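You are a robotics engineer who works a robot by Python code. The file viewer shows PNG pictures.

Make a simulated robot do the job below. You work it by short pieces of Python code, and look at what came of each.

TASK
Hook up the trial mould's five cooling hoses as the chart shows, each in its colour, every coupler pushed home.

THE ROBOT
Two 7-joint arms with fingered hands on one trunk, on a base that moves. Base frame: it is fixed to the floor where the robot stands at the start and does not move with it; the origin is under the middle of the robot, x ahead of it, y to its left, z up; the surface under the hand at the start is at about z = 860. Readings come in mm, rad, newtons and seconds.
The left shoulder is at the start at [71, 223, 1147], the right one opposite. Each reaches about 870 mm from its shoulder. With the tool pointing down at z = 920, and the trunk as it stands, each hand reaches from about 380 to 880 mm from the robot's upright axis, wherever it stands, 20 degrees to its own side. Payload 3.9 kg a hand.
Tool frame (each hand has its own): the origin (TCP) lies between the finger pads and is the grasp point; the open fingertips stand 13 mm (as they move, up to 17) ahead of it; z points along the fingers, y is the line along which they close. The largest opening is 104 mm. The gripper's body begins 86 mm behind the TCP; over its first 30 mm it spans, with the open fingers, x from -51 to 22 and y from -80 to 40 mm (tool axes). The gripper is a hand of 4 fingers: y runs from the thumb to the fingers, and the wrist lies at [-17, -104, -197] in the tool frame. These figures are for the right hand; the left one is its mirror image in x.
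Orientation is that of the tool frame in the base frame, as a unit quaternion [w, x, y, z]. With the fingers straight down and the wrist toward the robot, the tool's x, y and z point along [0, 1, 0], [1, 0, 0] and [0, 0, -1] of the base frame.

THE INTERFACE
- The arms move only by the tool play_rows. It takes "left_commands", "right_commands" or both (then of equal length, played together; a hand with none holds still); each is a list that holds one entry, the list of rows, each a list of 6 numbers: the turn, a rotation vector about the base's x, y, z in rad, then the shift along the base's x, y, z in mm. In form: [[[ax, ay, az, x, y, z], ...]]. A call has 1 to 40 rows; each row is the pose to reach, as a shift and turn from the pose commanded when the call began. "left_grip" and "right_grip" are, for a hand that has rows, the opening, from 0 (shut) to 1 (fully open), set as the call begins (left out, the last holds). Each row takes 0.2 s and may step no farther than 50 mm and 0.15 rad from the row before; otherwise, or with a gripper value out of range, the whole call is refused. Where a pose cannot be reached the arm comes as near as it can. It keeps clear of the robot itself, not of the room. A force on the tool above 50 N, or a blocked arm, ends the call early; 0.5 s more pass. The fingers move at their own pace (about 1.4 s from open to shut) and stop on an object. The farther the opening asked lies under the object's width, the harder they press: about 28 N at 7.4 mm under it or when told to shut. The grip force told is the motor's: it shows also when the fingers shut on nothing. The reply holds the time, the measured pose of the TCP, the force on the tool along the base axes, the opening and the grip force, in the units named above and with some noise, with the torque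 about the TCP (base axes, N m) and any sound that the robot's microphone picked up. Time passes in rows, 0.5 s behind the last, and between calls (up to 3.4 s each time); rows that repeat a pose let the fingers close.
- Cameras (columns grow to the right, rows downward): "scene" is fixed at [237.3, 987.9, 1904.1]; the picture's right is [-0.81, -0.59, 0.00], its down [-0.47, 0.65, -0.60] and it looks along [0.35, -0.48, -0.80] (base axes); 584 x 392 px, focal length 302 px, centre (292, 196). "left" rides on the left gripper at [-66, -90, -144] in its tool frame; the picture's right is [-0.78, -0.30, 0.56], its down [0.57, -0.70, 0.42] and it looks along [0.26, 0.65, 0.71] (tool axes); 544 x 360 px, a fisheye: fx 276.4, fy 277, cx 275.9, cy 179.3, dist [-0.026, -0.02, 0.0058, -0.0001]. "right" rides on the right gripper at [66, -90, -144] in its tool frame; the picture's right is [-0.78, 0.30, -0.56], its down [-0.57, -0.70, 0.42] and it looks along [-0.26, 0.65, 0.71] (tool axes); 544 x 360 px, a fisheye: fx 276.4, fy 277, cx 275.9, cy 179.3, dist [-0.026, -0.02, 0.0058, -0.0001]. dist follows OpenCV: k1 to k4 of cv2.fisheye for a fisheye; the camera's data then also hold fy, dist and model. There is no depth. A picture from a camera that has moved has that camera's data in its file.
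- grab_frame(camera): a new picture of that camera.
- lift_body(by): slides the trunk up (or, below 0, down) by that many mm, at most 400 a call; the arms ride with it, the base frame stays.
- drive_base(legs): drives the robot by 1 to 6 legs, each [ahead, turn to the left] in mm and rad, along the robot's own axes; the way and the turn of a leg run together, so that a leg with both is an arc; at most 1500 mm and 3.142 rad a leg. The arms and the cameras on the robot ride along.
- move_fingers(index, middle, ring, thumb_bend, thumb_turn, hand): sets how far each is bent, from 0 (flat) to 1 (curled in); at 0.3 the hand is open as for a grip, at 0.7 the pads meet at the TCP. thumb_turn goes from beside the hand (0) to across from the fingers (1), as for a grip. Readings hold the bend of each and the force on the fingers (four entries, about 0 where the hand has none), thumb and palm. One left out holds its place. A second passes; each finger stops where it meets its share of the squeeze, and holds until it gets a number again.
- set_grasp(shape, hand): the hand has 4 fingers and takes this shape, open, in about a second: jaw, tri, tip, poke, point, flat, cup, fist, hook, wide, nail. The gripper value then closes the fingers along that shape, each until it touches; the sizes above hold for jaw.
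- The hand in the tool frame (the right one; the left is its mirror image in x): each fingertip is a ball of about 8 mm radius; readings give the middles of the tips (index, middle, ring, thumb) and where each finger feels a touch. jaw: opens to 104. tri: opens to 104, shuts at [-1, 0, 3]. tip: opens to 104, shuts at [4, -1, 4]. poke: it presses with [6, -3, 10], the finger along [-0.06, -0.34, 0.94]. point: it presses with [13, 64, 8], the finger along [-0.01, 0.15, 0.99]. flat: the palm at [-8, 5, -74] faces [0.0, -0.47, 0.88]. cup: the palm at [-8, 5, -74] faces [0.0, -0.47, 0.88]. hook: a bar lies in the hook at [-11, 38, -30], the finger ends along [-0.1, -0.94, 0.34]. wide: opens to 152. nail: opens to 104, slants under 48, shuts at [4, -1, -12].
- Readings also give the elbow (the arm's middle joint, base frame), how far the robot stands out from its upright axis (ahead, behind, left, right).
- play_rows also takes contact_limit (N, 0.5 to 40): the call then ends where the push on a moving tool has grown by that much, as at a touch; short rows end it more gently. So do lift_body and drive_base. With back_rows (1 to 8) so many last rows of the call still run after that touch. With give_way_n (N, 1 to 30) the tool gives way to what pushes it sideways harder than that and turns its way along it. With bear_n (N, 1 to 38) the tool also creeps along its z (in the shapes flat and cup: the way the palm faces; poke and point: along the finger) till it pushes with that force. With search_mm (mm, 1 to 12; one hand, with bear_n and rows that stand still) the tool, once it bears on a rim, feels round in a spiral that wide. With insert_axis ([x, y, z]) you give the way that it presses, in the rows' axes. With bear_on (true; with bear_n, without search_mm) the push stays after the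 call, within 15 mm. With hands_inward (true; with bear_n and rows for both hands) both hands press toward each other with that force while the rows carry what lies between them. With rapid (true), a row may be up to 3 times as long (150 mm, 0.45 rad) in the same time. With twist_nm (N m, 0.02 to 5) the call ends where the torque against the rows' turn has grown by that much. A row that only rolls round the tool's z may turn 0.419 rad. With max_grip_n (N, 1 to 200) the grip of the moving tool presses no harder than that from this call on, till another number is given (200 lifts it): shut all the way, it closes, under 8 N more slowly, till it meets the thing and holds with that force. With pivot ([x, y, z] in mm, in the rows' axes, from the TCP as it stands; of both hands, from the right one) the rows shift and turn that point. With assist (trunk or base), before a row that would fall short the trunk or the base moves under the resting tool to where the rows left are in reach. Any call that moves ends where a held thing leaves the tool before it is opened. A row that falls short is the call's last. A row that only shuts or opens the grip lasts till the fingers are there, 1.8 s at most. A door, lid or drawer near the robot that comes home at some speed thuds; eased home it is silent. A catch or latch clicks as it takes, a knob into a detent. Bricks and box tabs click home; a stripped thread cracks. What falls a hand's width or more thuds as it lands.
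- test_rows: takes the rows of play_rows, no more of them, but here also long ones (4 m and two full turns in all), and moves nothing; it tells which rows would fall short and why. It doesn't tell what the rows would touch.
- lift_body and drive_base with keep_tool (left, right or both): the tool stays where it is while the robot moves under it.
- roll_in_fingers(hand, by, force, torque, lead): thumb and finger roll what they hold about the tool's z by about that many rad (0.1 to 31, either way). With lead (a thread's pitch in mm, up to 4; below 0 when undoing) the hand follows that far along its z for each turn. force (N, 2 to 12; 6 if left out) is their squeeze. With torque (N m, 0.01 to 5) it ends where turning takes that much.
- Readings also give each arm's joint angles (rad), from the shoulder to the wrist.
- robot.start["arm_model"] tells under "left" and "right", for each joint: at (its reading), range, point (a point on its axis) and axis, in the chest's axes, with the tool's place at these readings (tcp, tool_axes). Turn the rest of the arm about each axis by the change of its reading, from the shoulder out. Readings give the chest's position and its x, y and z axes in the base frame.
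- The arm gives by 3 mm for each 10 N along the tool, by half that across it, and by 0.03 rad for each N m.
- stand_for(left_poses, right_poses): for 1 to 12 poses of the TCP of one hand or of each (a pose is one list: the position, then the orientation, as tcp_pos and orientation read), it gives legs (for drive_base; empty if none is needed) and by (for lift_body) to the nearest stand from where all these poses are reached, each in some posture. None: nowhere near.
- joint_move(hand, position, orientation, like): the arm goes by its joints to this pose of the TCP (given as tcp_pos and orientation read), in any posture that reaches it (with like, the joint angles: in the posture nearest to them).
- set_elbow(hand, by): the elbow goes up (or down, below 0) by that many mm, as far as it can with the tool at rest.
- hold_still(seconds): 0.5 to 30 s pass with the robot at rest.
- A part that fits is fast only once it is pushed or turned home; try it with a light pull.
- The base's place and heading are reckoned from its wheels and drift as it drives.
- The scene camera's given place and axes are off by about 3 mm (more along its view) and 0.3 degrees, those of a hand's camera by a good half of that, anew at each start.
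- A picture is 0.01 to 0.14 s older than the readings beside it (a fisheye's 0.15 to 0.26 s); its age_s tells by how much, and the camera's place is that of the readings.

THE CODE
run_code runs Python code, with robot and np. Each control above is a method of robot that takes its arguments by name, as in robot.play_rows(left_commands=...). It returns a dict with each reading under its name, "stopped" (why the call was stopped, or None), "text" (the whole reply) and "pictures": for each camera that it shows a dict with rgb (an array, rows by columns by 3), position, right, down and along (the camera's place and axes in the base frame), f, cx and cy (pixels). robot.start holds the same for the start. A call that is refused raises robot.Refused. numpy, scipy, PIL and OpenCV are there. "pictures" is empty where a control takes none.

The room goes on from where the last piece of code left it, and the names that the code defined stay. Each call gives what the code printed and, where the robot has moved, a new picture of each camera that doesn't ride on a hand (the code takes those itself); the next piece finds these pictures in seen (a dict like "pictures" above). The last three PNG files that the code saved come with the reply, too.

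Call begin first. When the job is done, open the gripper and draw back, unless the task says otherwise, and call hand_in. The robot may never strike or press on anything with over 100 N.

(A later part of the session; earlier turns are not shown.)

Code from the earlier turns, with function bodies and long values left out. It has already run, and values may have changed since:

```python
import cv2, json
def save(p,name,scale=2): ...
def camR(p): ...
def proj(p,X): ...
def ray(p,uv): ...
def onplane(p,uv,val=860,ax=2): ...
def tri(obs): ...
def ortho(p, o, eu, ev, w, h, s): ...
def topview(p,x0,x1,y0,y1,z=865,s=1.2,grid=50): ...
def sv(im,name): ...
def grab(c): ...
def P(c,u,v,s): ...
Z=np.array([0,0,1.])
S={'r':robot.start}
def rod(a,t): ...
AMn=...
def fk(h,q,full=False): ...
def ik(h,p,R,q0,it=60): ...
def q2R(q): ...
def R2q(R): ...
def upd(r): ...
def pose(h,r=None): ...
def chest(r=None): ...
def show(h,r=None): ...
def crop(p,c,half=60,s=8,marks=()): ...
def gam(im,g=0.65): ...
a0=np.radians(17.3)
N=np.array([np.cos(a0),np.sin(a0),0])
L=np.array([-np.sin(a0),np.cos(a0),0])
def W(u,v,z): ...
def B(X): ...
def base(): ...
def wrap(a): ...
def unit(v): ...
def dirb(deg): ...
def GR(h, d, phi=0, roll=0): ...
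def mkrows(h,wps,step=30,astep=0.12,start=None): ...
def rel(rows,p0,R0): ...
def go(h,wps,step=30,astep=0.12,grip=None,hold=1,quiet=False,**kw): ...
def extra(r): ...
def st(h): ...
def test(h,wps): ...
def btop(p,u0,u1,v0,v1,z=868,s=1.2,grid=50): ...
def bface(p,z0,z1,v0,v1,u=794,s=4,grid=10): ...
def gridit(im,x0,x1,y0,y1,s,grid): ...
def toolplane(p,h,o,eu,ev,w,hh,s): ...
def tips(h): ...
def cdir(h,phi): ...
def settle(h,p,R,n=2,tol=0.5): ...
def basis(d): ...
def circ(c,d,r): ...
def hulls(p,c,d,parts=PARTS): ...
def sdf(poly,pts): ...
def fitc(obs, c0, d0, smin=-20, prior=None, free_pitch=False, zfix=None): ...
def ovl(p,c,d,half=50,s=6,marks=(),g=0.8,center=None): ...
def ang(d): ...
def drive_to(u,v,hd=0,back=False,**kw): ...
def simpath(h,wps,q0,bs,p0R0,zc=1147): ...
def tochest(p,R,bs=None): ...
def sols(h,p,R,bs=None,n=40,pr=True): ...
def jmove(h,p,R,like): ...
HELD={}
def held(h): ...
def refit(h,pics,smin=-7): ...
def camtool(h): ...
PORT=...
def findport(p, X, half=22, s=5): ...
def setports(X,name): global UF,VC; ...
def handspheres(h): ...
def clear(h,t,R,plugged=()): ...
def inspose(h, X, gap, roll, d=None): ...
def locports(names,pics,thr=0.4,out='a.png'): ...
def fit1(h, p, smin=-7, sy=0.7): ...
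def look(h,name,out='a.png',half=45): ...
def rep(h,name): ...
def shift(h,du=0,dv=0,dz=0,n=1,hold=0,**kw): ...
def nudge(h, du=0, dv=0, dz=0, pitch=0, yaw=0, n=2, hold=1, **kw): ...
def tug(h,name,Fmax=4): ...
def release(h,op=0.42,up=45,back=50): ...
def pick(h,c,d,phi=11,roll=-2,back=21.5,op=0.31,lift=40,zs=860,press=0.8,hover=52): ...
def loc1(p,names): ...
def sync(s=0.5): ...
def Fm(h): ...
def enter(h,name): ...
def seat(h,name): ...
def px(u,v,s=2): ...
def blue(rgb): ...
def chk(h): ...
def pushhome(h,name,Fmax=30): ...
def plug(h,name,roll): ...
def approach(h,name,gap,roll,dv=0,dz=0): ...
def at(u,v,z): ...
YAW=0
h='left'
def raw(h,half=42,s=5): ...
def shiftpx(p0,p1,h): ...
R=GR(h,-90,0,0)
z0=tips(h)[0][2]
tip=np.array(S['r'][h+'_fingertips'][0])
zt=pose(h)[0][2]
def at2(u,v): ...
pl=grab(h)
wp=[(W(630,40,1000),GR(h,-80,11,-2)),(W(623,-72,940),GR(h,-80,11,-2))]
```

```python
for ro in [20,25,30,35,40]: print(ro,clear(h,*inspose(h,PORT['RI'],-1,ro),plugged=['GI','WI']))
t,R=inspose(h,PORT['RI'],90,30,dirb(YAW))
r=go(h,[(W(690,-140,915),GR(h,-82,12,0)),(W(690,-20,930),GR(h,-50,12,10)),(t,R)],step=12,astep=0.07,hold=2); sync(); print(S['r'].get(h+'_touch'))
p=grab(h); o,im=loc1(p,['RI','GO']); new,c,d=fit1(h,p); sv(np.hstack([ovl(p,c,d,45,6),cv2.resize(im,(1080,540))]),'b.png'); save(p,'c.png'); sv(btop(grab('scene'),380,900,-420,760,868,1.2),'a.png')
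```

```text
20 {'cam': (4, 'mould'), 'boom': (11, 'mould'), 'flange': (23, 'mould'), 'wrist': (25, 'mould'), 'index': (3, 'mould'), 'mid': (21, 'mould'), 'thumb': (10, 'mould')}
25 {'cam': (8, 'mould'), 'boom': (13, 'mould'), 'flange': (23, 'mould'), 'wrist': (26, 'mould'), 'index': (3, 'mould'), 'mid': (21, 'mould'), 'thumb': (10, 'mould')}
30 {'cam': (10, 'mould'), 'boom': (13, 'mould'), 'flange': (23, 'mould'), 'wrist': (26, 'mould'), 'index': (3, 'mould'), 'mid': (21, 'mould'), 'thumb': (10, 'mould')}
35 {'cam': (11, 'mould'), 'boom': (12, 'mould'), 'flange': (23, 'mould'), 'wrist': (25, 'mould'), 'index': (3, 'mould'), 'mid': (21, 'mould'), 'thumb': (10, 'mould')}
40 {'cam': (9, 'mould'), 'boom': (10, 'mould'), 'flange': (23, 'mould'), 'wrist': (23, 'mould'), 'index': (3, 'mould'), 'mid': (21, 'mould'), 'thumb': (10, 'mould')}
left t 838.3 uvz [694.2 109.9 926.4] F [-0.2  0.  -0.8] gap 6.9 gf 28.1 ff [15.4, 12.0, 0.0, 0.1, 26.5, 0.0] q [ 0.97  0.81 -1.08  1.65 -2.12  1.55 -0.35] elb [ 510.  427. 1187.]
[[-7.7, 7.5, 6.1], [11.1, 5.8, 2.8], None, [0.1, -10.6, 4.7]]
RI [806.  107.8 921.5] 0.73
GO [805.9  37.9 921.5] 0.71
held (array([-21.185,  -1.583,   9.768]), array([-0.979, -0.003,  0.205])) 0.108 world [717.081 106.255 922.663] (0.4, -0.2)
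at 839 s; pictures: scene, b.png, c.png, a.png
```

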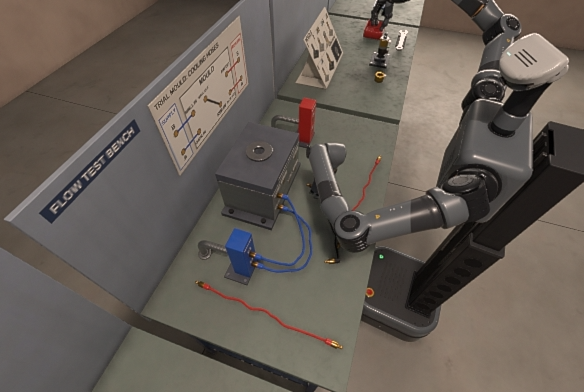

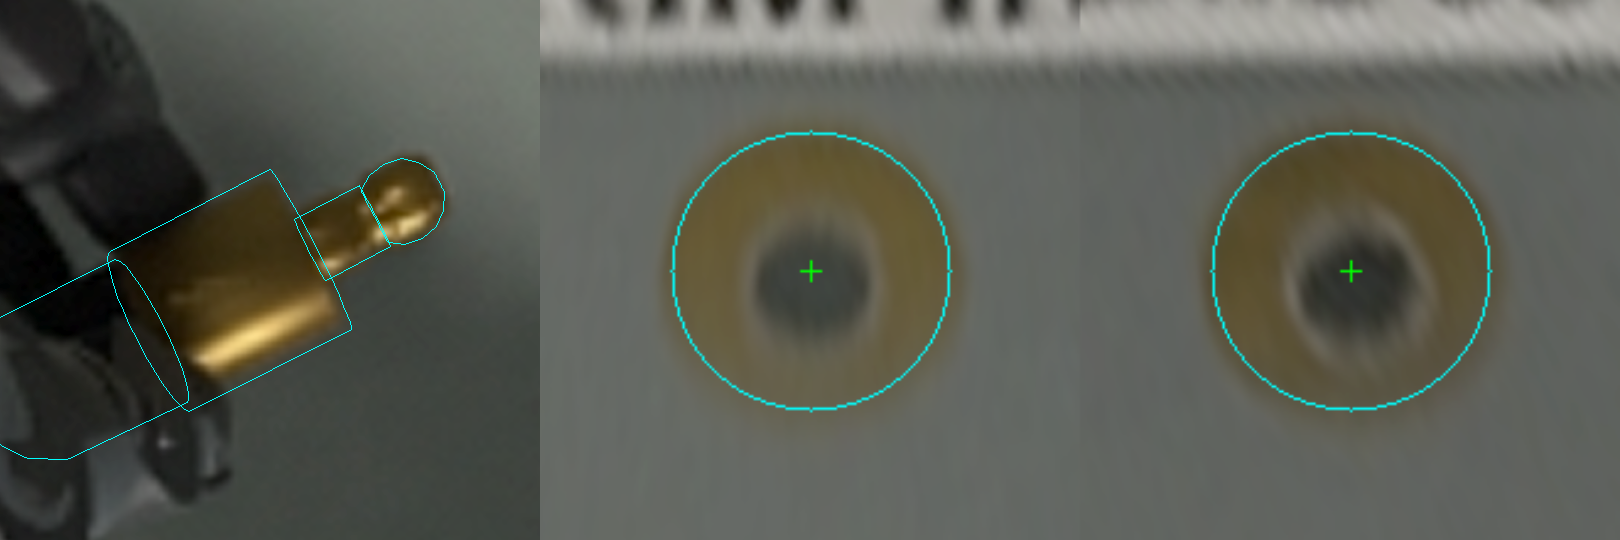

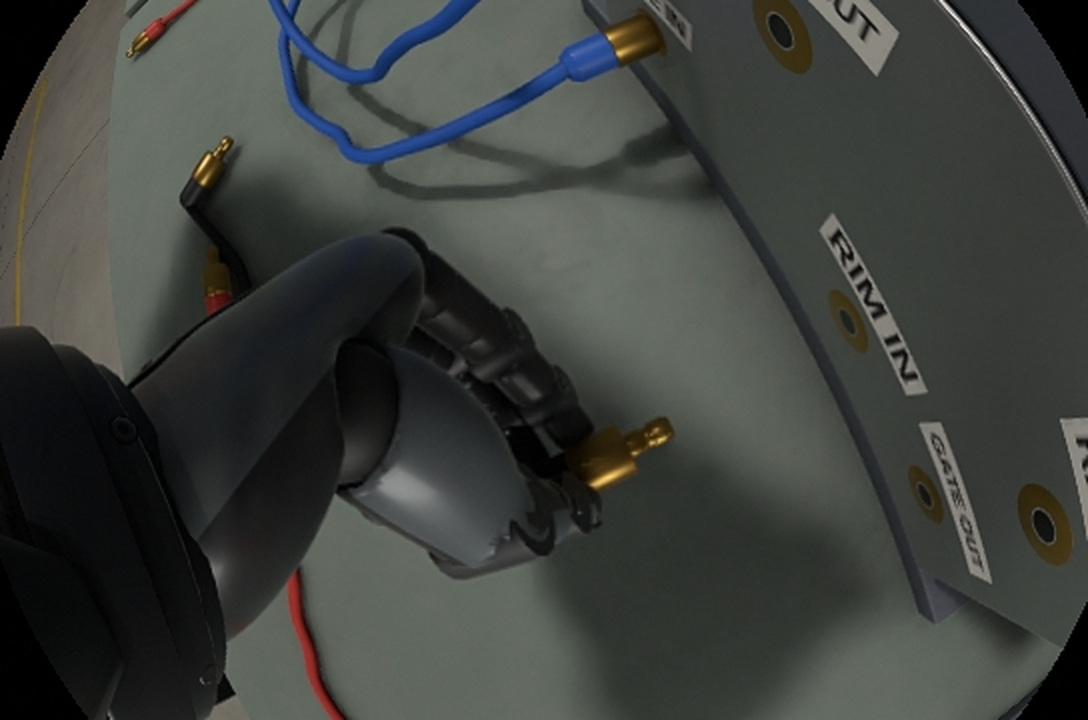

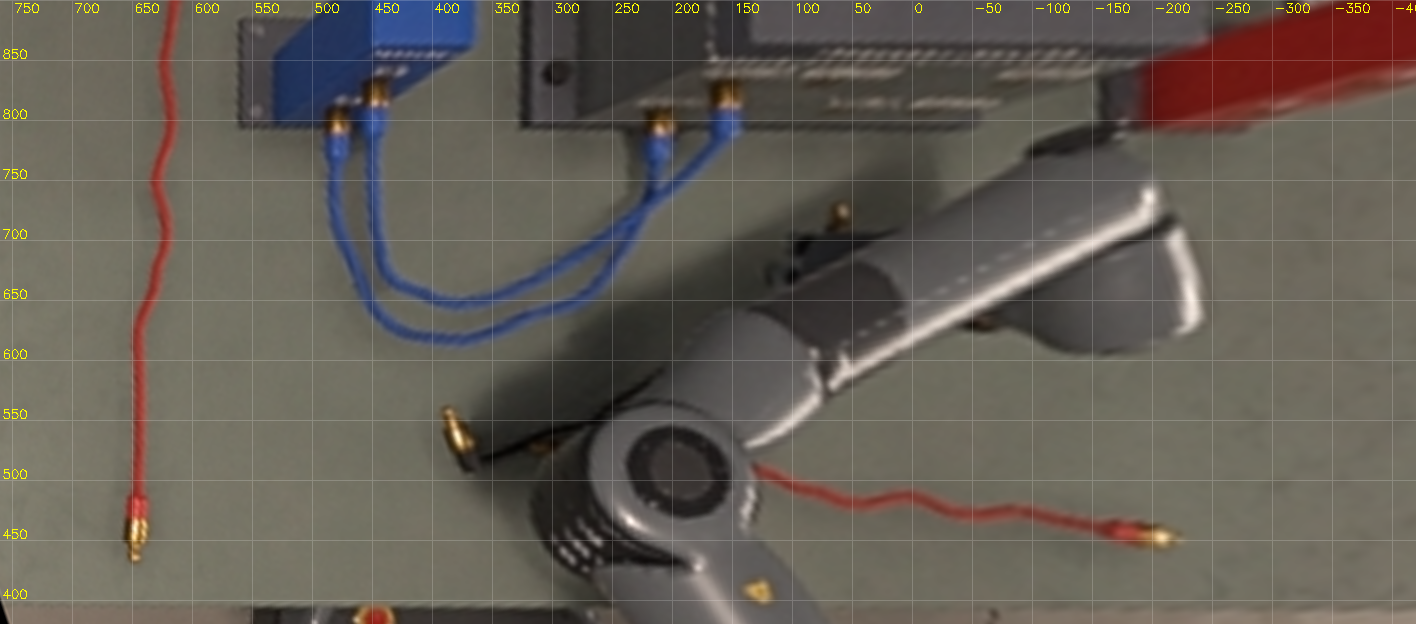

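```python
HELD[h]=new; setports(W(806,107.8,921.5),'RI')
ok=plug(h,'RI',32)
```

```text
left t 842.2 uvz [750.6 110.  924.4] F [ 0.2  0.3 -0.5] gap 6.8 gf 27.9 ff [15.2, 12.2, 0.0, 0.0, 26.5, 0.0] q [ 1.    0.77 -1.06  1.45 -2.09  1.46 -0.49] elb [ 517.  412. 1190.]
held (array([-22.683,  -0.721,   9.812]), array([-0.979, -0.011,  0.205])) 0.108 world [774.825 106.932 920.77 ] (-0.0, 0.8)
shoulder-port [-31.2  -0.9  -0.7] (-0.0, 0.8)
nose error [-20.2  -0.9  -0.6]
stop: None
  shoulder-port [-28.9   1.6  -0.8] (-0.0, 0.8) F [ 0.3  0.5 -0.5] T [-0.    0.02  0.03] gap 6.8 gf 28.4 [15.3, 12.2, 0.0, 0.0, 26.4, 0.0] [[-7.1, 7.2, 5.7], [10.6, 5.6, 3.5], None, [0.2, -10.5, 4.3]]
stop: stopped in row 19 (left hand): the force on the tool changed by as much as was asked; the commanded pose now lies on the row's line, as far along as the tool got
  shoulder-port [-14.3   2.1  -1.9] (-0.0, 0.8) F [-1.2  0.7 -0.7] T [-0.02 -0.04  0.01] gap 6.8 gf 28.0 [15.1, 12.7, 0.0, 0.0, 27.0, 0.0] [[-7.2, 7.9, 6.6], [11.4, 6.0, 2.7], None, [1.3, -10.7, 3.8]]
  >> stopped in row 19 (left hand): the force on the tool changed by as much as was asked; the commanded pose now lies on the row's line, as far along as the tool got
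stop: stopped in row 10 (left hand): it sank and bears again, or is held from two sides; the commanded pose is now the measured one
  shoulder-port [-5.5  1.5 -0.2] (-0.2, 0.5) F [-4.6  0.3  0.3] T [-0.05 -0.05  0.  ] gap 5.6 gf 28.0 [16.2, 11.2, 0.0, 0.1, 27.9, 0.0] [[-6.9, 6.4, 6.2], [11.1, 6.3, 2.9], None, [-0.2, -10.6, 4.7]]
  >> the left tool went since the first touch: [8.7, 3.2, 1.1]
  >> stopped in row 10 (left hand): it sank and bears again, or is held from two sides; the commanded pose is now the measured one
stop: None
  shoulder-port [-5.3  1.5 -0.5] (-0.3, 0.4) F [-8.3  0.2  1.5] T [-0.02 -0.04 -0.04] gap 5.6 gf 28.3 [16.5, 11.0, 0.1, 0.0, 28.9, 0.1] [[-7.6, 5.5, 5.7], [10.7, 5.9, 4.2], None, [1.0, -10.7, 5.4]]
stop: None
  shoulder-port [-2.5  1.2  0.1] (-0.0, 0.3) F [-12.    0.1   1. ] T [-0.02 -0.02 -0.05] gap 5.3 gf 27.6 [16.5, 11.1, 0.0, 0.0, 28.7, 0.0] [[-7.3, 6.1, 6.2], [10.6, 5.7, 3.7], None, [0.8, -10.9, 5.2]]
stop: None
  shoulder-port [-3.6  1.4  0.4] (-0.1, 0.3) F [-14.7   0.8   1.9] T [ 0.04 -0.02 -0.08] gap 4.7 gf 28.0 [17.0, 11.0, 0.0, 0.0, 29.8, 0.1] [[-7.3, 5.6, 6.4], [11.5, 6.8, 4.1], None, [-0.5, -11.2, 4.6]]
stop: None
  shoulder-port [0.9 2.  0.6] (0.0, 0.2) F [-13.7   0.3  -0.3] T [0.04 0.08 0.03] gap 4.6 gf 28.0 [15.9, 12.3, 0.1, 0.0, 27.6, 0.0] [[-6.9, 6.2, 6.3], [11.3, 6.4, 4.1], None, [2.2, -10.8, 5.4]]
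  >> heard: snap
snap True
at 855 s; pictures: scene, b.png
```

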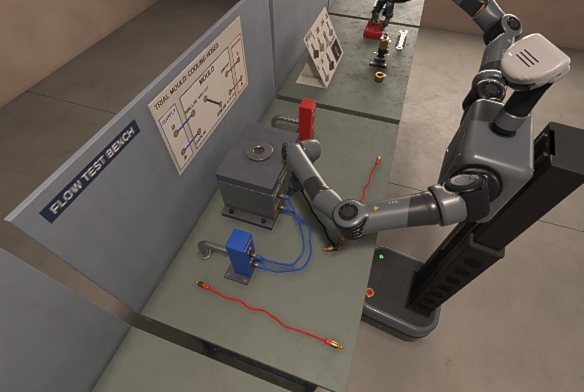

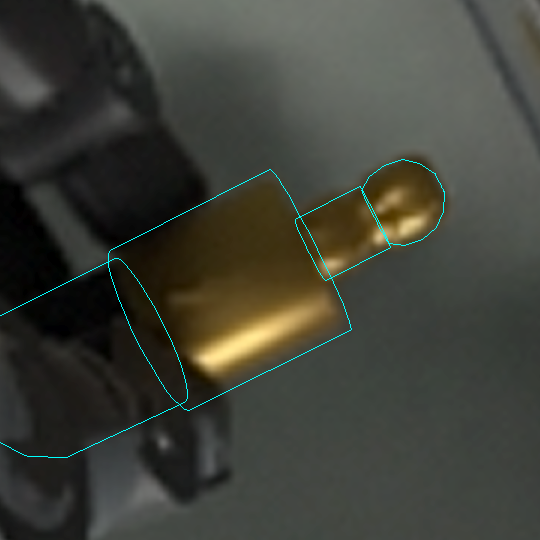

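```python
if tug(h,'RI'): release(h,up=38,back=70)
seat(h,'RI')
```

```text
stop: None
  shoulder-port [0.3 2.  0.8] (0.2, 0.2) F [-3.9  0.1 -1.4] T [-0.   -0.04  0.06] gap 4.6 gf 27.7 [15.5, 12.1, 0.0, 0.0, 26.5, 0.0] [[-6.8, 5.9, 5.7], [11.3, 5.8, 3.7], None, [2.2, -11.5, 5.2]]
stop: None
  shoulder-port [-0.2  2.3  0.6] (0.2, -0.2) F [ 1.5 -1.4 -1.9] T [0.   0.01 0.02] gap 4.6 gf 27.9 [15.1, 11.2, 0.0, 0.1, 26.7, 0.1] [[-6.1, 6.5, 5.5], [10.7, 6.3, 4.1], None, [0.6, -11.2, 5.1]]
stop: None
  shoulder-port [-0.4  2.4  0.4] (0.3, -0.5) F [ 4.5 -1.1 -0. ] T [-0.01 -0.07  0.  ] gap 4.6 gf 27.7 [14.9, 11.1, 0.1, 0.0, 26.5, 0.0] [[-7.5, 6.9, 5.5], [11.1, 5.9, 3.9], None, [1.5, -10.5, 5.2]]
left t 864.1 uvz [711.5 134.2 957.8] F [0.1 0.2 0.4] gap 43.8 gf 0.0 ff [0.0, 0.0, 0.1, 0.0, 0.1, 0.0] q [ 0.98  0.91 -1.03  1.66 -2.02  1.53 -0.43] elb [ 505.  449. 1209.]
at 864 s; pictures: scene, a.png, b.png, c.png
```

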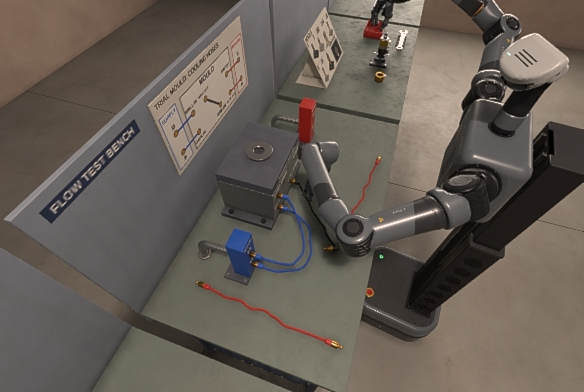

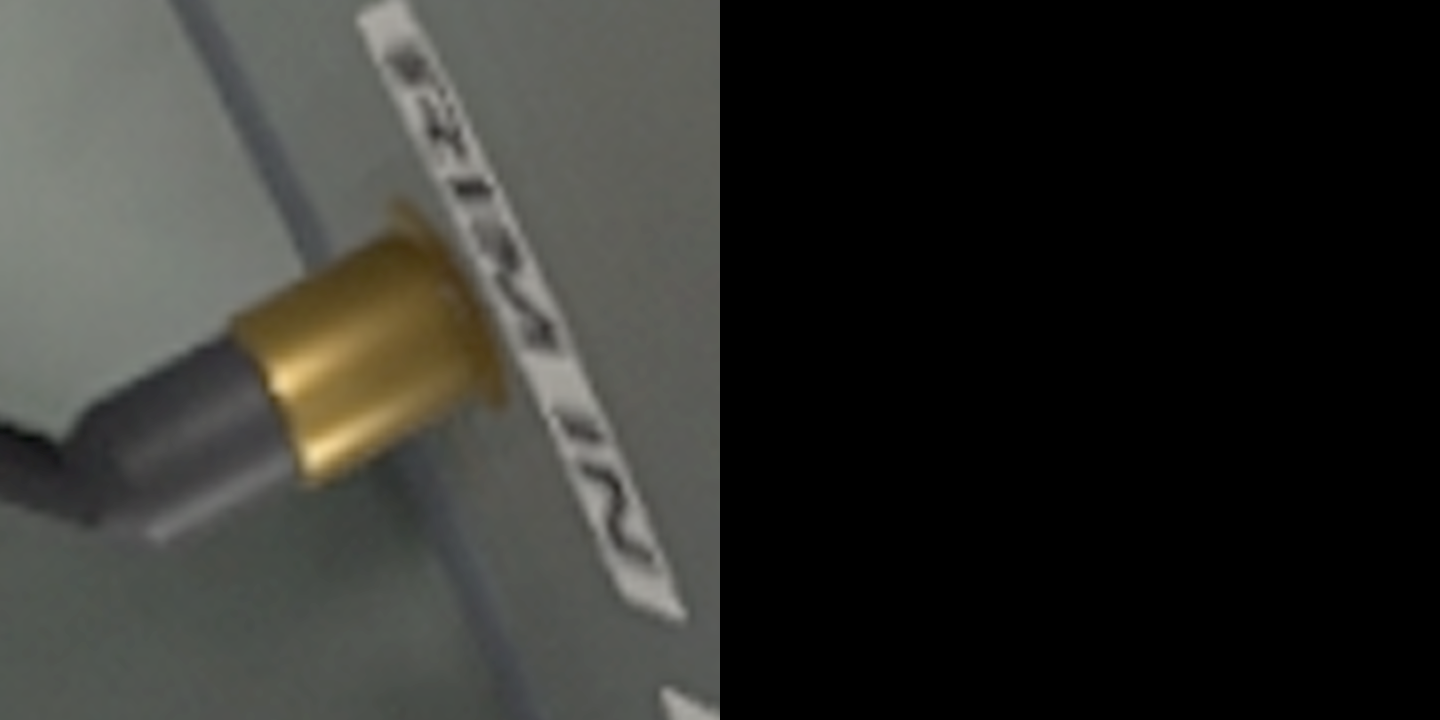

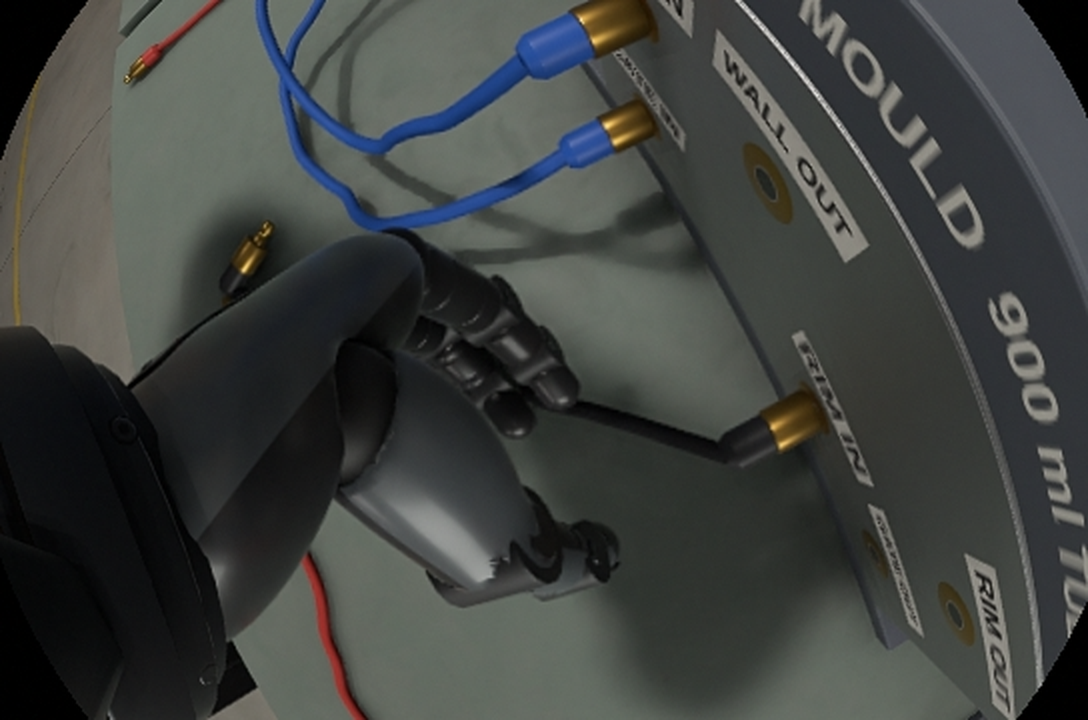

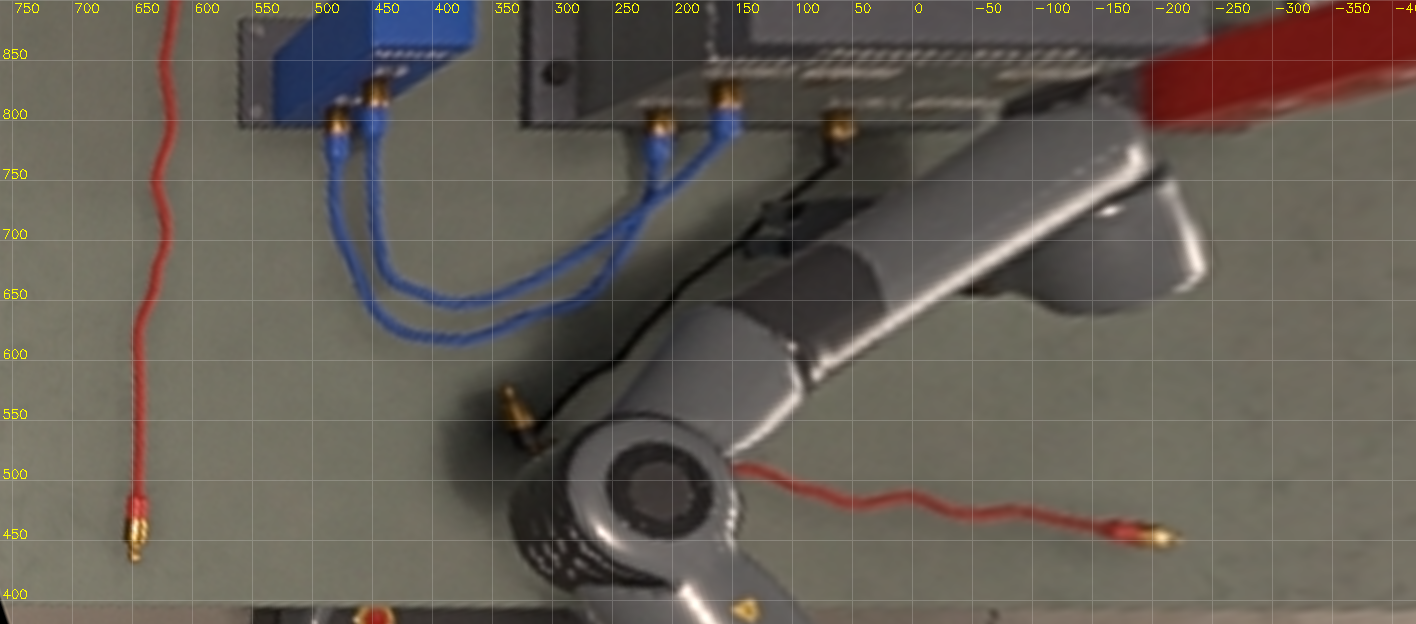

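```python
import inspect
names=[n for n,v in globals().items() if inspect.isfunction(v)]
print(names)
p=grab('scene'); save(p,'a.png'); sv(btop(p,380,1000,-420,760,868,1.2),'b.png'); save(grab('left'),'c.png')
```

```text
['save', 'camR', 'proj', 'ray', 'onplane', 'tri', 'ortho', 'topview', 'sv', 'grab', 'P', 'least_squares', 'rod', 'fk', 'ik', 'q2R', 'R2q', 'upd', 'pose', 'chest', 'show', 'crop', 'gam', 'W', 'B', 'base', 'wrap', 'ang', 'unit', 'dirb', 'GR', 'mkrows', 'rel', 'go', 'extra', 'st', 'test', 'btop', 'bface', 'gridit', 'toolplane', 'tips', 'cdir', 'settle', 'basis', 'circ', 'hulls', 'sdf', 'brass', 'fitc', 'ovl', 'drive_to', 'simpath', 'tochest', 'sols', 'jmove', 'pick', 'held', 'refit', 'camtool', 'findport', 'setports', 'handspheres', 'clear', 'inspose', 'locports', 'fit1', 'approach', 'look', 'rep', 'shift', 'nudge', 'tug', 'release', 'loc1', 'sync', 'Fm', 'enter', 'pushhome', 'seat', 'px', 'blue', '_br', 'chk', 'plug', 'at', 'raw', 'shiftpx', 'at2']
at 864 s; pictures: a.png, b.png, c.png
```

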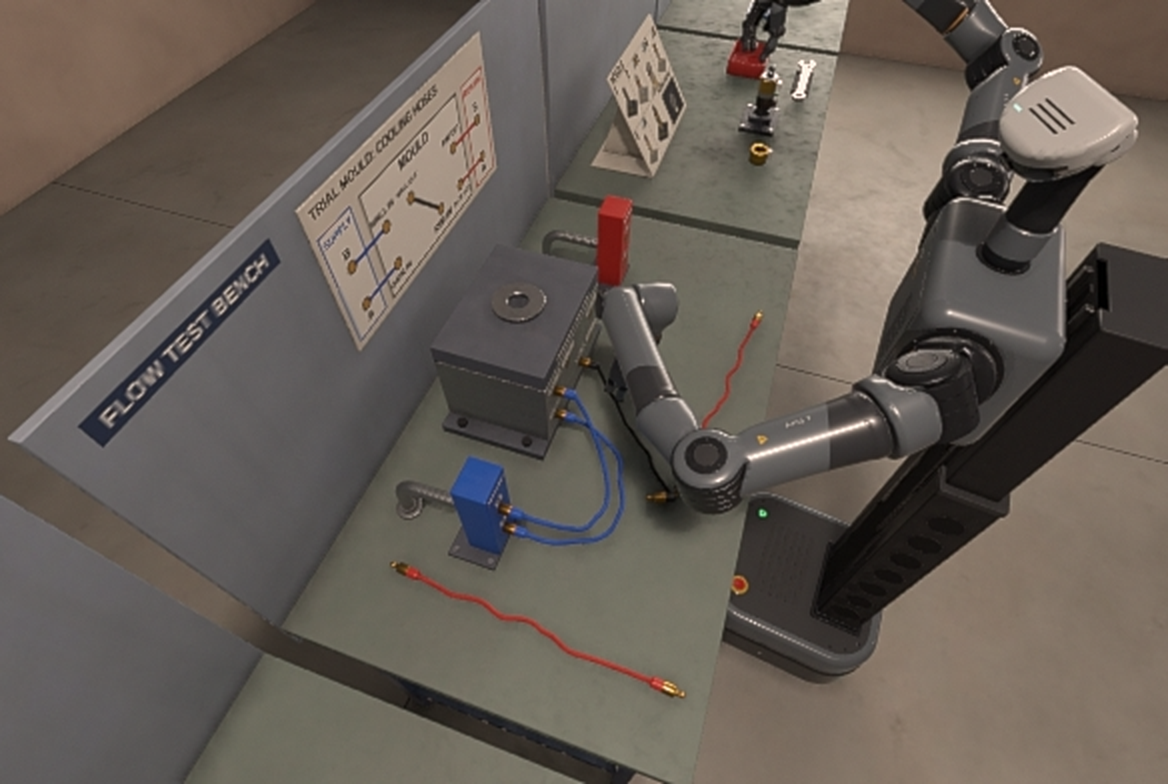

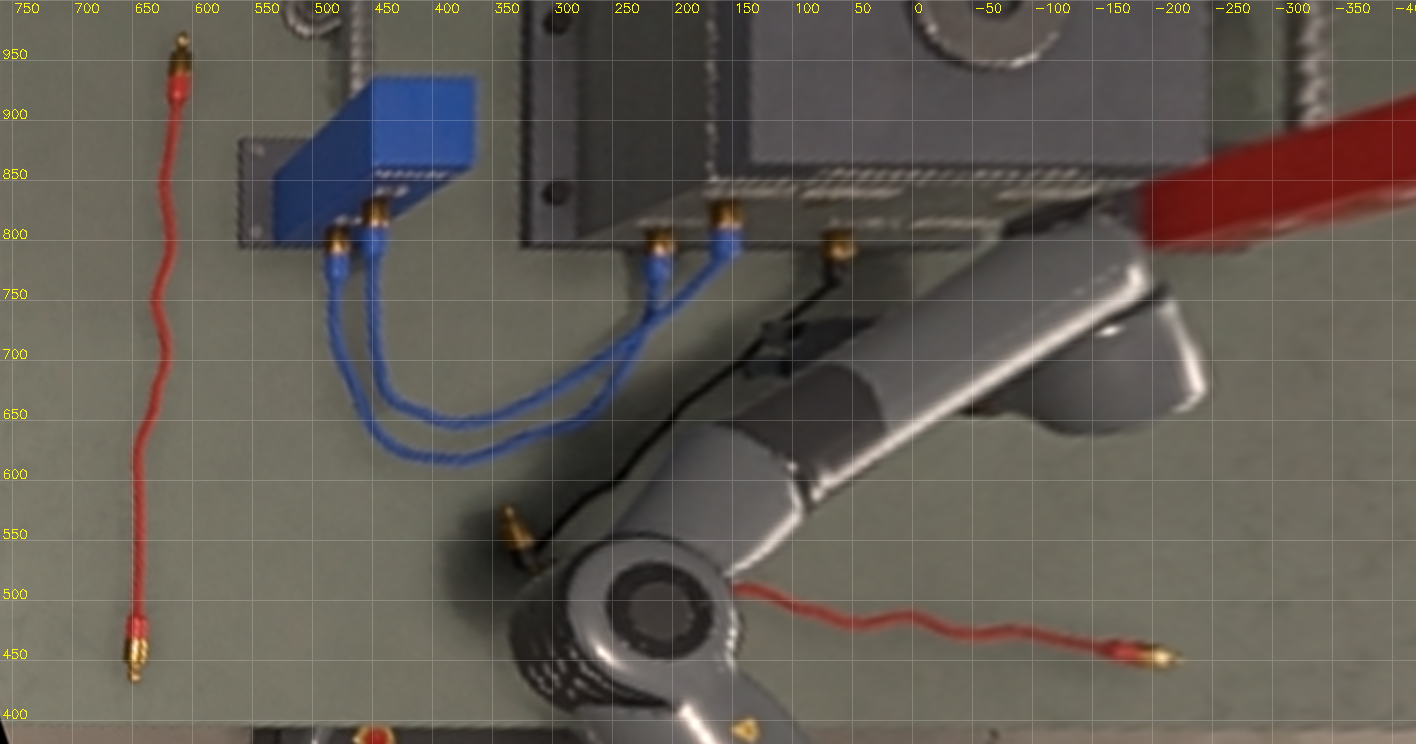

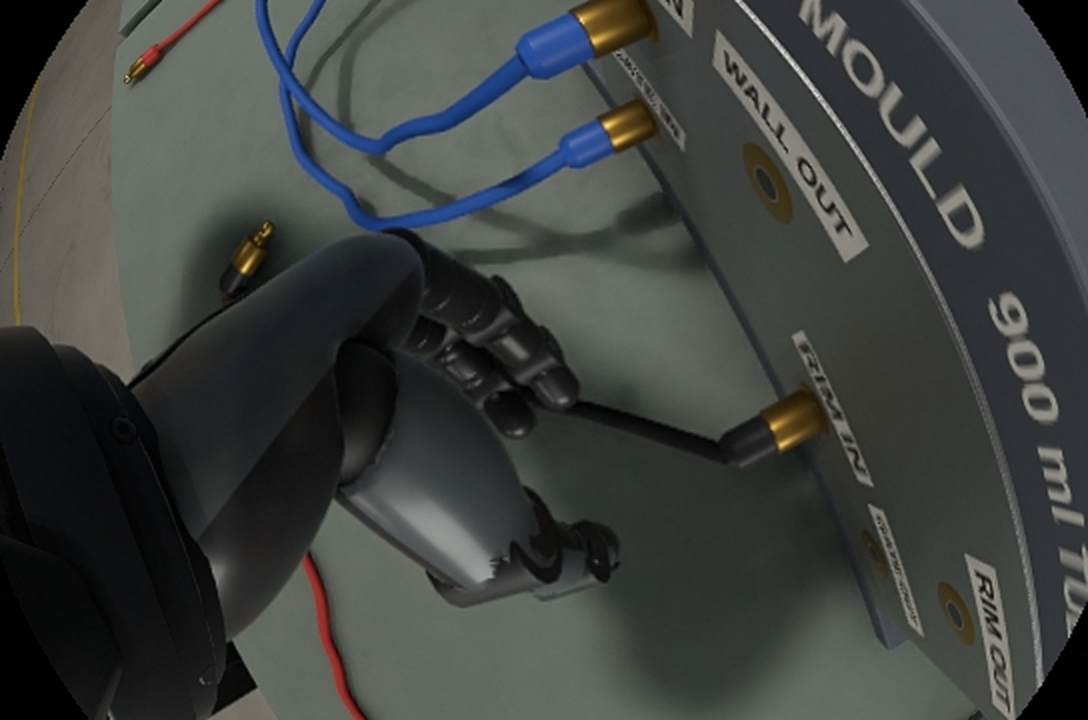

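```python
print(AMn['right']['rng']); print(AMn['left']['rng'])
st('left'); st('right'); print(HELD)
```

```text
[[-1.152  2.967]
 [-0.401  2.566]
 [-2.566  2.566]
 [ 0.035  2.513]
 [-2.862  2.862]
 [-2.007  2.007]
 [-3.002  3.002]]
[[-1.152  2.967]
 [-0.401  2.566]
 [-2.566  2.566]
 [ 0.035  2.513]
 [-2.862  2.862]
 [-2.007  2.007]
 [-3.002  3.002]]
left t 864.1 uvz [711.5 134.2 957.8] F [0.1 0.2 0.4] gap 43.8 gf 0.0 ff [0.0, 0.0, 0.1, 0.0, 0.1, 0.0] q [ 0.98  0.91 -1.03  1.66 -2.02  1.53 -0.43] elb [ 505.  449. 1209.]
right t 864.1 uvz [ 623.1 -465.3 1332.1] F [-0.4  0.2  0.3] gap 31.3 gf 0.1 ff [0.0, 0.0, 0.0, 0.0, 0.0, 0.0] q [ 1.6   1.94 -1.23  1.48 -1.53  1.35 -2.45] elb [ 196. -407. 1394.]
{'right': (array([21.476,  2.744,  8.101]), array([0.971, 0.063, 0.231])), 'left': (array([-22.683,  -0.721,   9.812]), array([-0.979, -0.011,  0.205]))}
at 864 s; pictures: none, as the robot has not moved
```

```python
h='left'
q=S['r']['left_joint angles']; b=base(); bs=[*B([b[0],b[1],0])[:2],np.degrees(b[2]-a0)]; print(bs,chest()[0])
wps=[(W(660,150,1060),GR(h,0,12,25)),(W(560,330,1030),GR(h,-40,0,0))]
simpath(h,wps,q,bs,pose(h),chest()[0][2])
test(h,wps)
h='right'
wr=[(W(560,-330,1150),GR(h,-30,5,0)),(W(470,-180,1000),GR(h,-97,11,-2)),(W(470,-180,912),GR(h,-97,11,-2))]
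simpath(h,wr,S['r']['right_joint angles'],bs,pose(h),chest()[0][2])
test(h,wr)
sols(h,W(465,-183,872),GR(h,-97,11,-2))
```

```text
[np.float64(156.3947892583071), np.float64(91.53299892852692), np.float64(-6.7002807900797725)] [ 120.9  134.3 1277.1]
[ 660.  150. 1060.] err 0.0 margin 0.46 [ 1.51  1.13 -1.44  1.92 -1.68  1.55 -0.24]
[ 560.  330. 1030.] err 0.0 margin 0.03 [ 1.53  1.7  -1.68  2.48 -2.11  1.56 -0.99]
every row is in reach
left fingertips at the last pose, as now bent (base frame): [[457.0, 504.0, 1026.0], [438.0, 511.0, 1026.0], [407.0, 485.0, 1084.0], [425.0, 451.0, 1027.0]]
[ 560. -330. 1150.] err 0.0 margin 0.05 [ 1.76  1.6  -1.67  1.89 -1.68  1.96 -0.62]
[ 470. -180. 1000.] err 0.0 margin 0.07 [ 1.49  1.25 -1.83  1.88 -1.12  1.63  0.85]
[ 470. -180.  912.] err 0.0 margin 0.43 [ 1.27  1.12 -1.78  1.74 -1.25  1.54  0.83]
every row is in reach
right fingertips at the last pose, as now bent (base frame): [[480.0, -44.0, 911.0], [476.0, -25.0, 907.0], [503.0, 10.0, 959.0], [526.0, -27.0, 909.0]]
   [ 1.15  1.07 -1.72  1.67 -1.33  1.52  0.81] 0.49 [ 398. -360. 1248.]
   [ 1.12  1.11 -1.62  2.04  1.8  -1.53 -1.98] 0.47 [ 390. -367. 1252.]
at 864 s; pictures: scene
```

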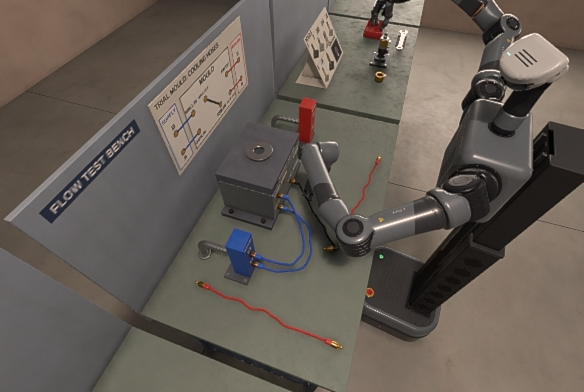

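```python
h='left'
r=go(h,[(W(660,150,1060),GR(h,0,12,25)),(W(620,350,1030),GR(h,-15,0,0))],step=25,hold=2,grip=0.31)
h='right'
r=go(h,[(W(560,-330,1150),GR(h,-30,5,0)),(W(475,-180,1000),GR(h,-97,11,-2)),(W(472,-180,945),GR(h,-97,11,-2))],step=25,hold=3,grip=0.31)
sync(); pl=grab('left'); pr=grab('right'); save(pl,'a.png'); save(pr,'b.png'); sv(btop(pl,450,700,150,420,868,3,20),'c.png')
```

```text
left t 867.6 uvz [ 620.6  346.5 1030.3] F [ 0.1  0.3 -0.5] gap 31.3 gf 0.0 ff [0.0, 0.1, 0.1, 0.1, 0.1, 0.0] q [ 1.07  1.48 -1.15  2.13 -2.04  1.84 -0.84] elb [ 422.  545. 1312.]
right t 873.0 uvz [ 470.9 -179.7  945. ] F [ 0.1 -0.  -0.2] gap 31.3 gf 0.2 ff [0.1, 0.1, 0.0, 0.0, 0.0, 0.0] q [ 1.38  1.16 -1.83  1.8  -1.18  1.56  0.83] elb [ 395. -360. 1306.]
at 874 s; pictures: scene, a.png, b.png, c.png
```

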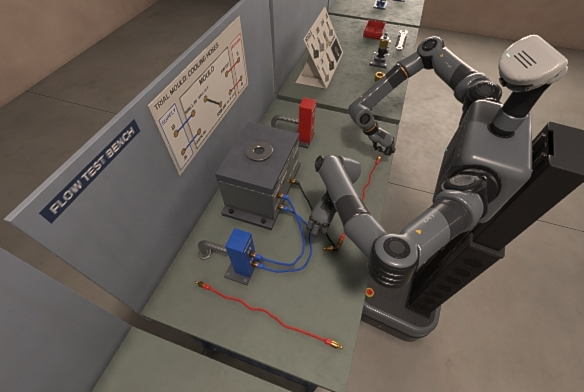

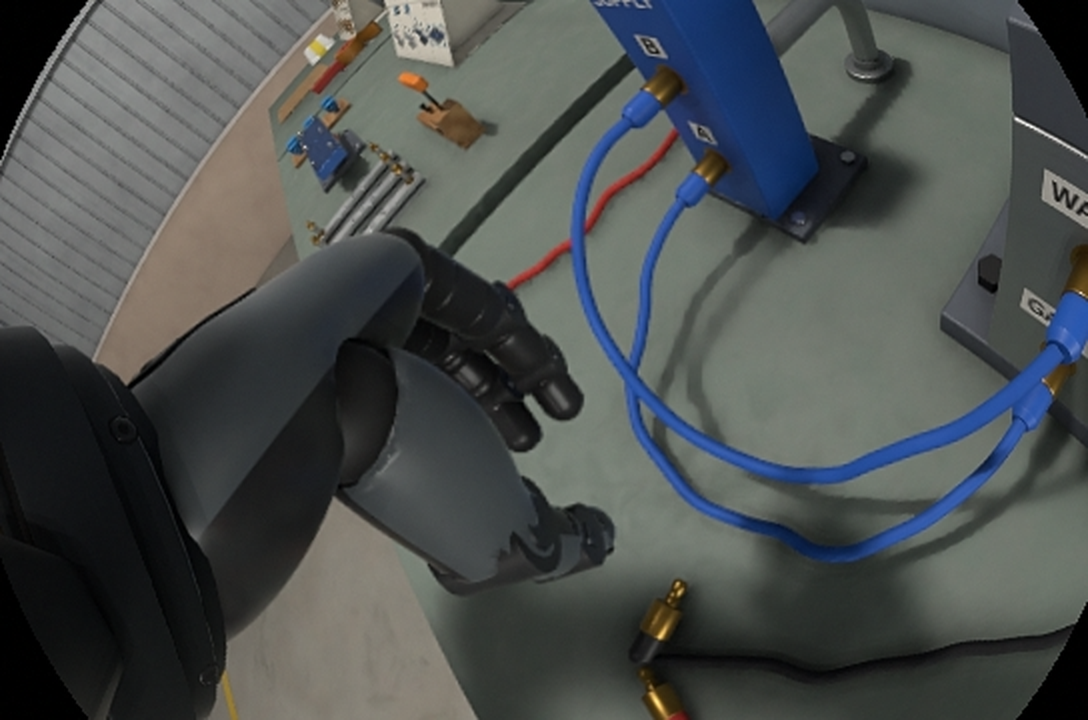

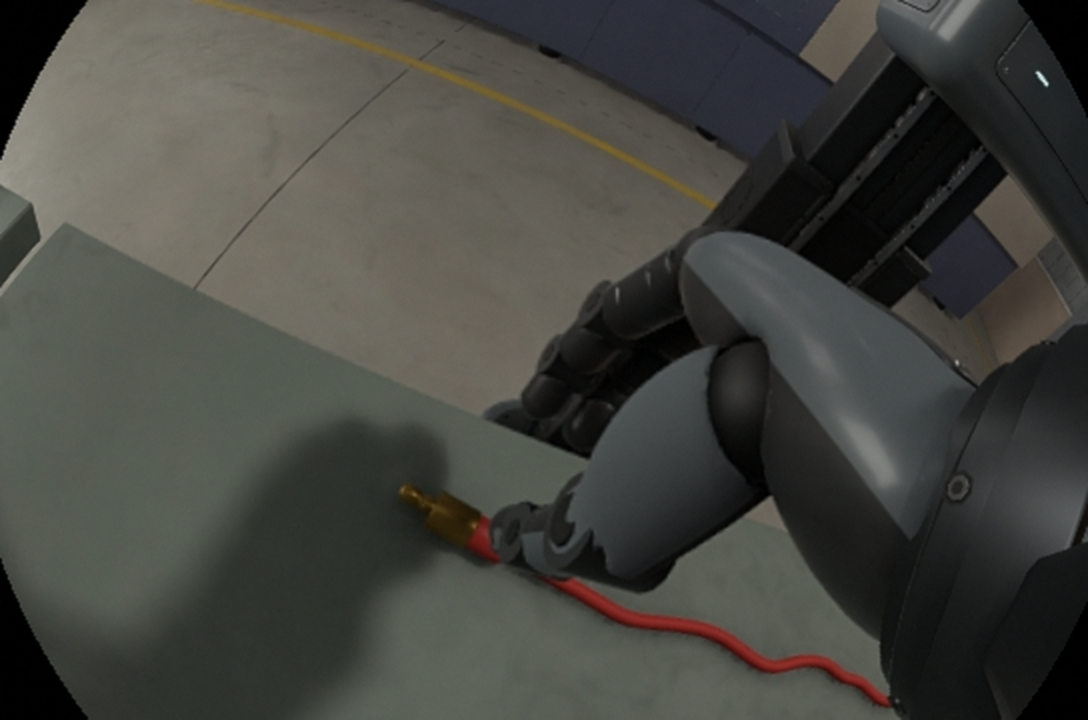

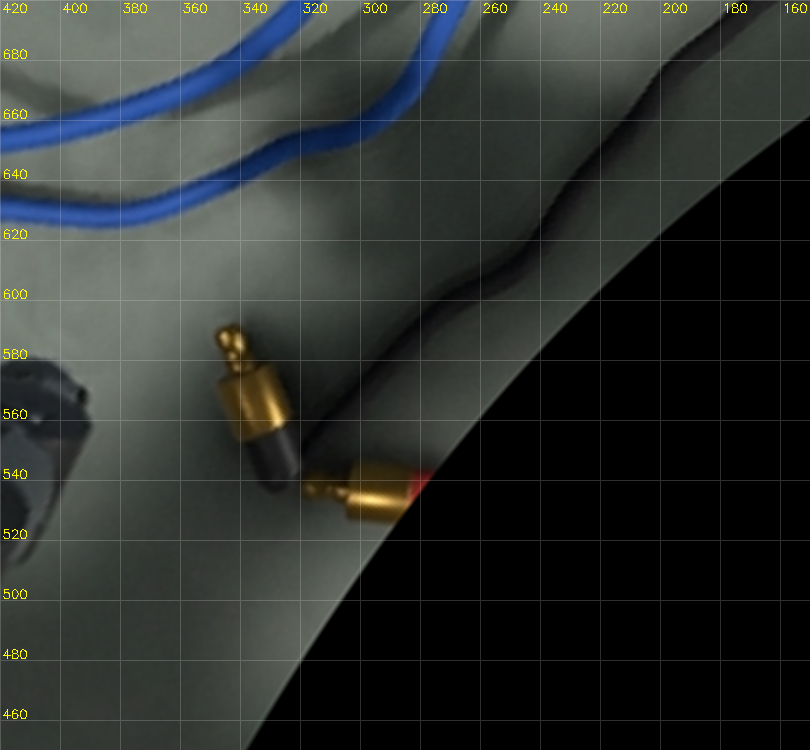

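```python
h='right'
X=onplane(pr,np.array([437,508])/2,870.5); X2=onplane(pr,np.array([478,530])/2,870.5); print(B(X),ang(unit(X-X2)))
c,d,e=fitc([pr],X,unit(X-X2),-20,zfix=870.5); print(B(c),ang(d),e)
if e<0.2: print(pick(h,c,d,phi=11,lift=25))
```

```text
[ 465.659 -199.497  870.5  ] (-98.4, 0.0)
[ 466.267 -202.064  870.5  ] (-100.4, 0.0) 0.1630219678907063
fit [ 466.108 -201.528  870.5  ] (-100.0, 0.0) 0.106
!! stopped in row 7 (right hand): the force on the tool changed by as much as was asked; the commanded pose now lies on the row's line, as far along as the tool got err 5.6 0.4 left rows 0
  >> stopped in row 7 (right hand): the force on the tool changed by as much as was asked; the commanded pose now lies on the row's line, as far along as the tool got
[[445.0, -185.1, 874.5], [448.5, -165.9, 870.1], [494.5, -184.3, 871.5]] [0.5 0.4 5.6]
right t 882.2 uvz [ 469.7 -180.3  874.2] F [-0.5 -0.   2. ] gap 13.9 gf 19.8 ff [11.2, 8.6, 0.0, 0.1, 19.5, 0.1] q [ 1.25  1.06 -1.86  1.66 -1.23  1.44  0.81] elb [ 407. -356. 1268.]
[[8.6, 10.1, 5.1], [-11.1, 8.4, 1.6], None, [0.9, -9.3, 2.3]]
held (array([20.873,  2.843,  7.864]), array([0.982, 0.022, 0.189])) 0.13
right t 883.5 uvz [ 471.3 -179.2  900.1] F [ 0.1  0.  -0.5] gap 12.9 gf 19.5 ff [9.5, 6.9, 0.0, 0.0, 16.2, 0.0] q [ 1.29  1.11 -1.84  1.71 -1.21  1.48  0.83] elb [ 406. -360. 1278.]
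[[7.8, 8.9, 4.7], [-10.9, 7.9, 2.7], None, [1.1, -8.8, 3.0]]
held (array([21.722,  3.68 ,  7.726]), array([0.983, 0.039, 0.179])) 0.113 world [ 463.63  -200.942  896.692] (-102.3, 0.5)
True
at 884 s; pictures: scene, a.png
```

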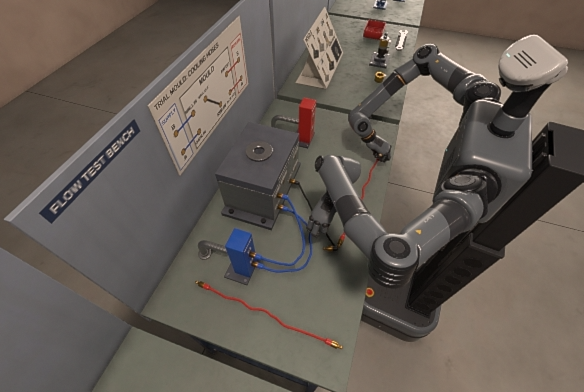

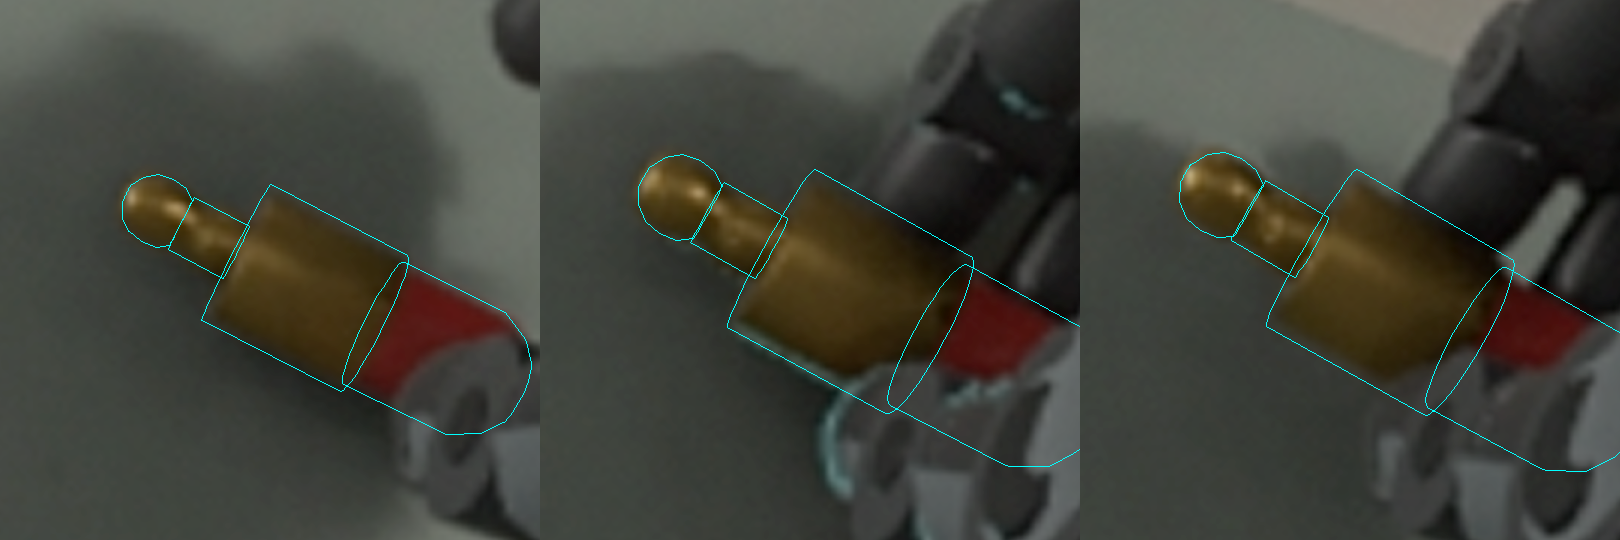

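```python
h='right'
for roll in (0,10,20):
    t,R=inspose(h,PORT['RA'],0,roll,dirb(YAW)); print(roll,clear(h,t,R))
roll=5
t,R=inspose(h,PORT['RA'],90,roll,dirb(YAW))
wps=[(W(510,-235,900),GR(h,-85,11,0)),(W(600,-250,905),GR(h,-45,11,0)),(t,R)]
simpath(h,wps,S['r']['right_joint angles'],bs,pose(h),chest()[0][2])
r=go(h,wps,step=12,astep=0.08,hold=2,contact_limit=8)
sync(); p=grab(h); o,im=loc1(p,['RA','RB']); new,c,d=fit1(h,p); sv(np.hstack([im]),'a.png'); save(p,'b.png'); sv(btop(grab('scene'),380,1000,-420,760,868,1.2),'c.png')
```

```text
0 {'flange': (27, 'ret'), 'index': (4, 'ret'), 'mid': (22, 'ret'), 'thumb': (12, 'ret')}
10 {'cam': (28, 'ret'), 'boom': (28, 'ret'), 'flange': (23, 'ret'), 'index': (4, 'ret'), 'mid': (22, 'ret'), 'thumb': (12, 'ret')}
20 {'cam': (20, 'ret'), 'boom': (22, 'ret'), 'flange': (23, 'ret'), 'index': (4, 'ret'), 'mid': (22, 'ret'), 'thumb': (12, 'ret')}
[ 510. -235.  900.] err 0.0 margin 0.42 [ 1.29  1.13 -1.79  1.63 -1.38  1.59  0.55]
[ 600. -250.  905.] err 0.0 margin 0.39 [ 1.43  0.98 -1.88  1.53 -1.67  1.59  0.01]
[ 693. -215.  925.] err 0.0 margin 0.46 [ 1.48  1.01 -1.8   1.6  -1.99  1.35 -0.64]
right t 894.5 uvz [ 692.6 -214.4  924.6] F [ 0.2  0.1 -0. ] gap 12.8 gf 19.6 ff [9.6, 6.5, 0.0, 0.0, 16.1, 0.1] q [ 1.56  0.99 -1.91  1.58 -1.93  1.28 -0.61] elb [ 441. -320. 1331.]
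RA [ 805.6 -219.6  921.5] 0.72
RB [ 805.5 -219.3  996.5] 0.85
held (array([21.424,  3.202,  7.901]), array([0.983, 0.039, 0.177])) 0.103 world [ 715.198 -216.409  920.673] (-0.3, 0.4)
at 895 s; pictures: scene, a.png, b.png, c.png
```

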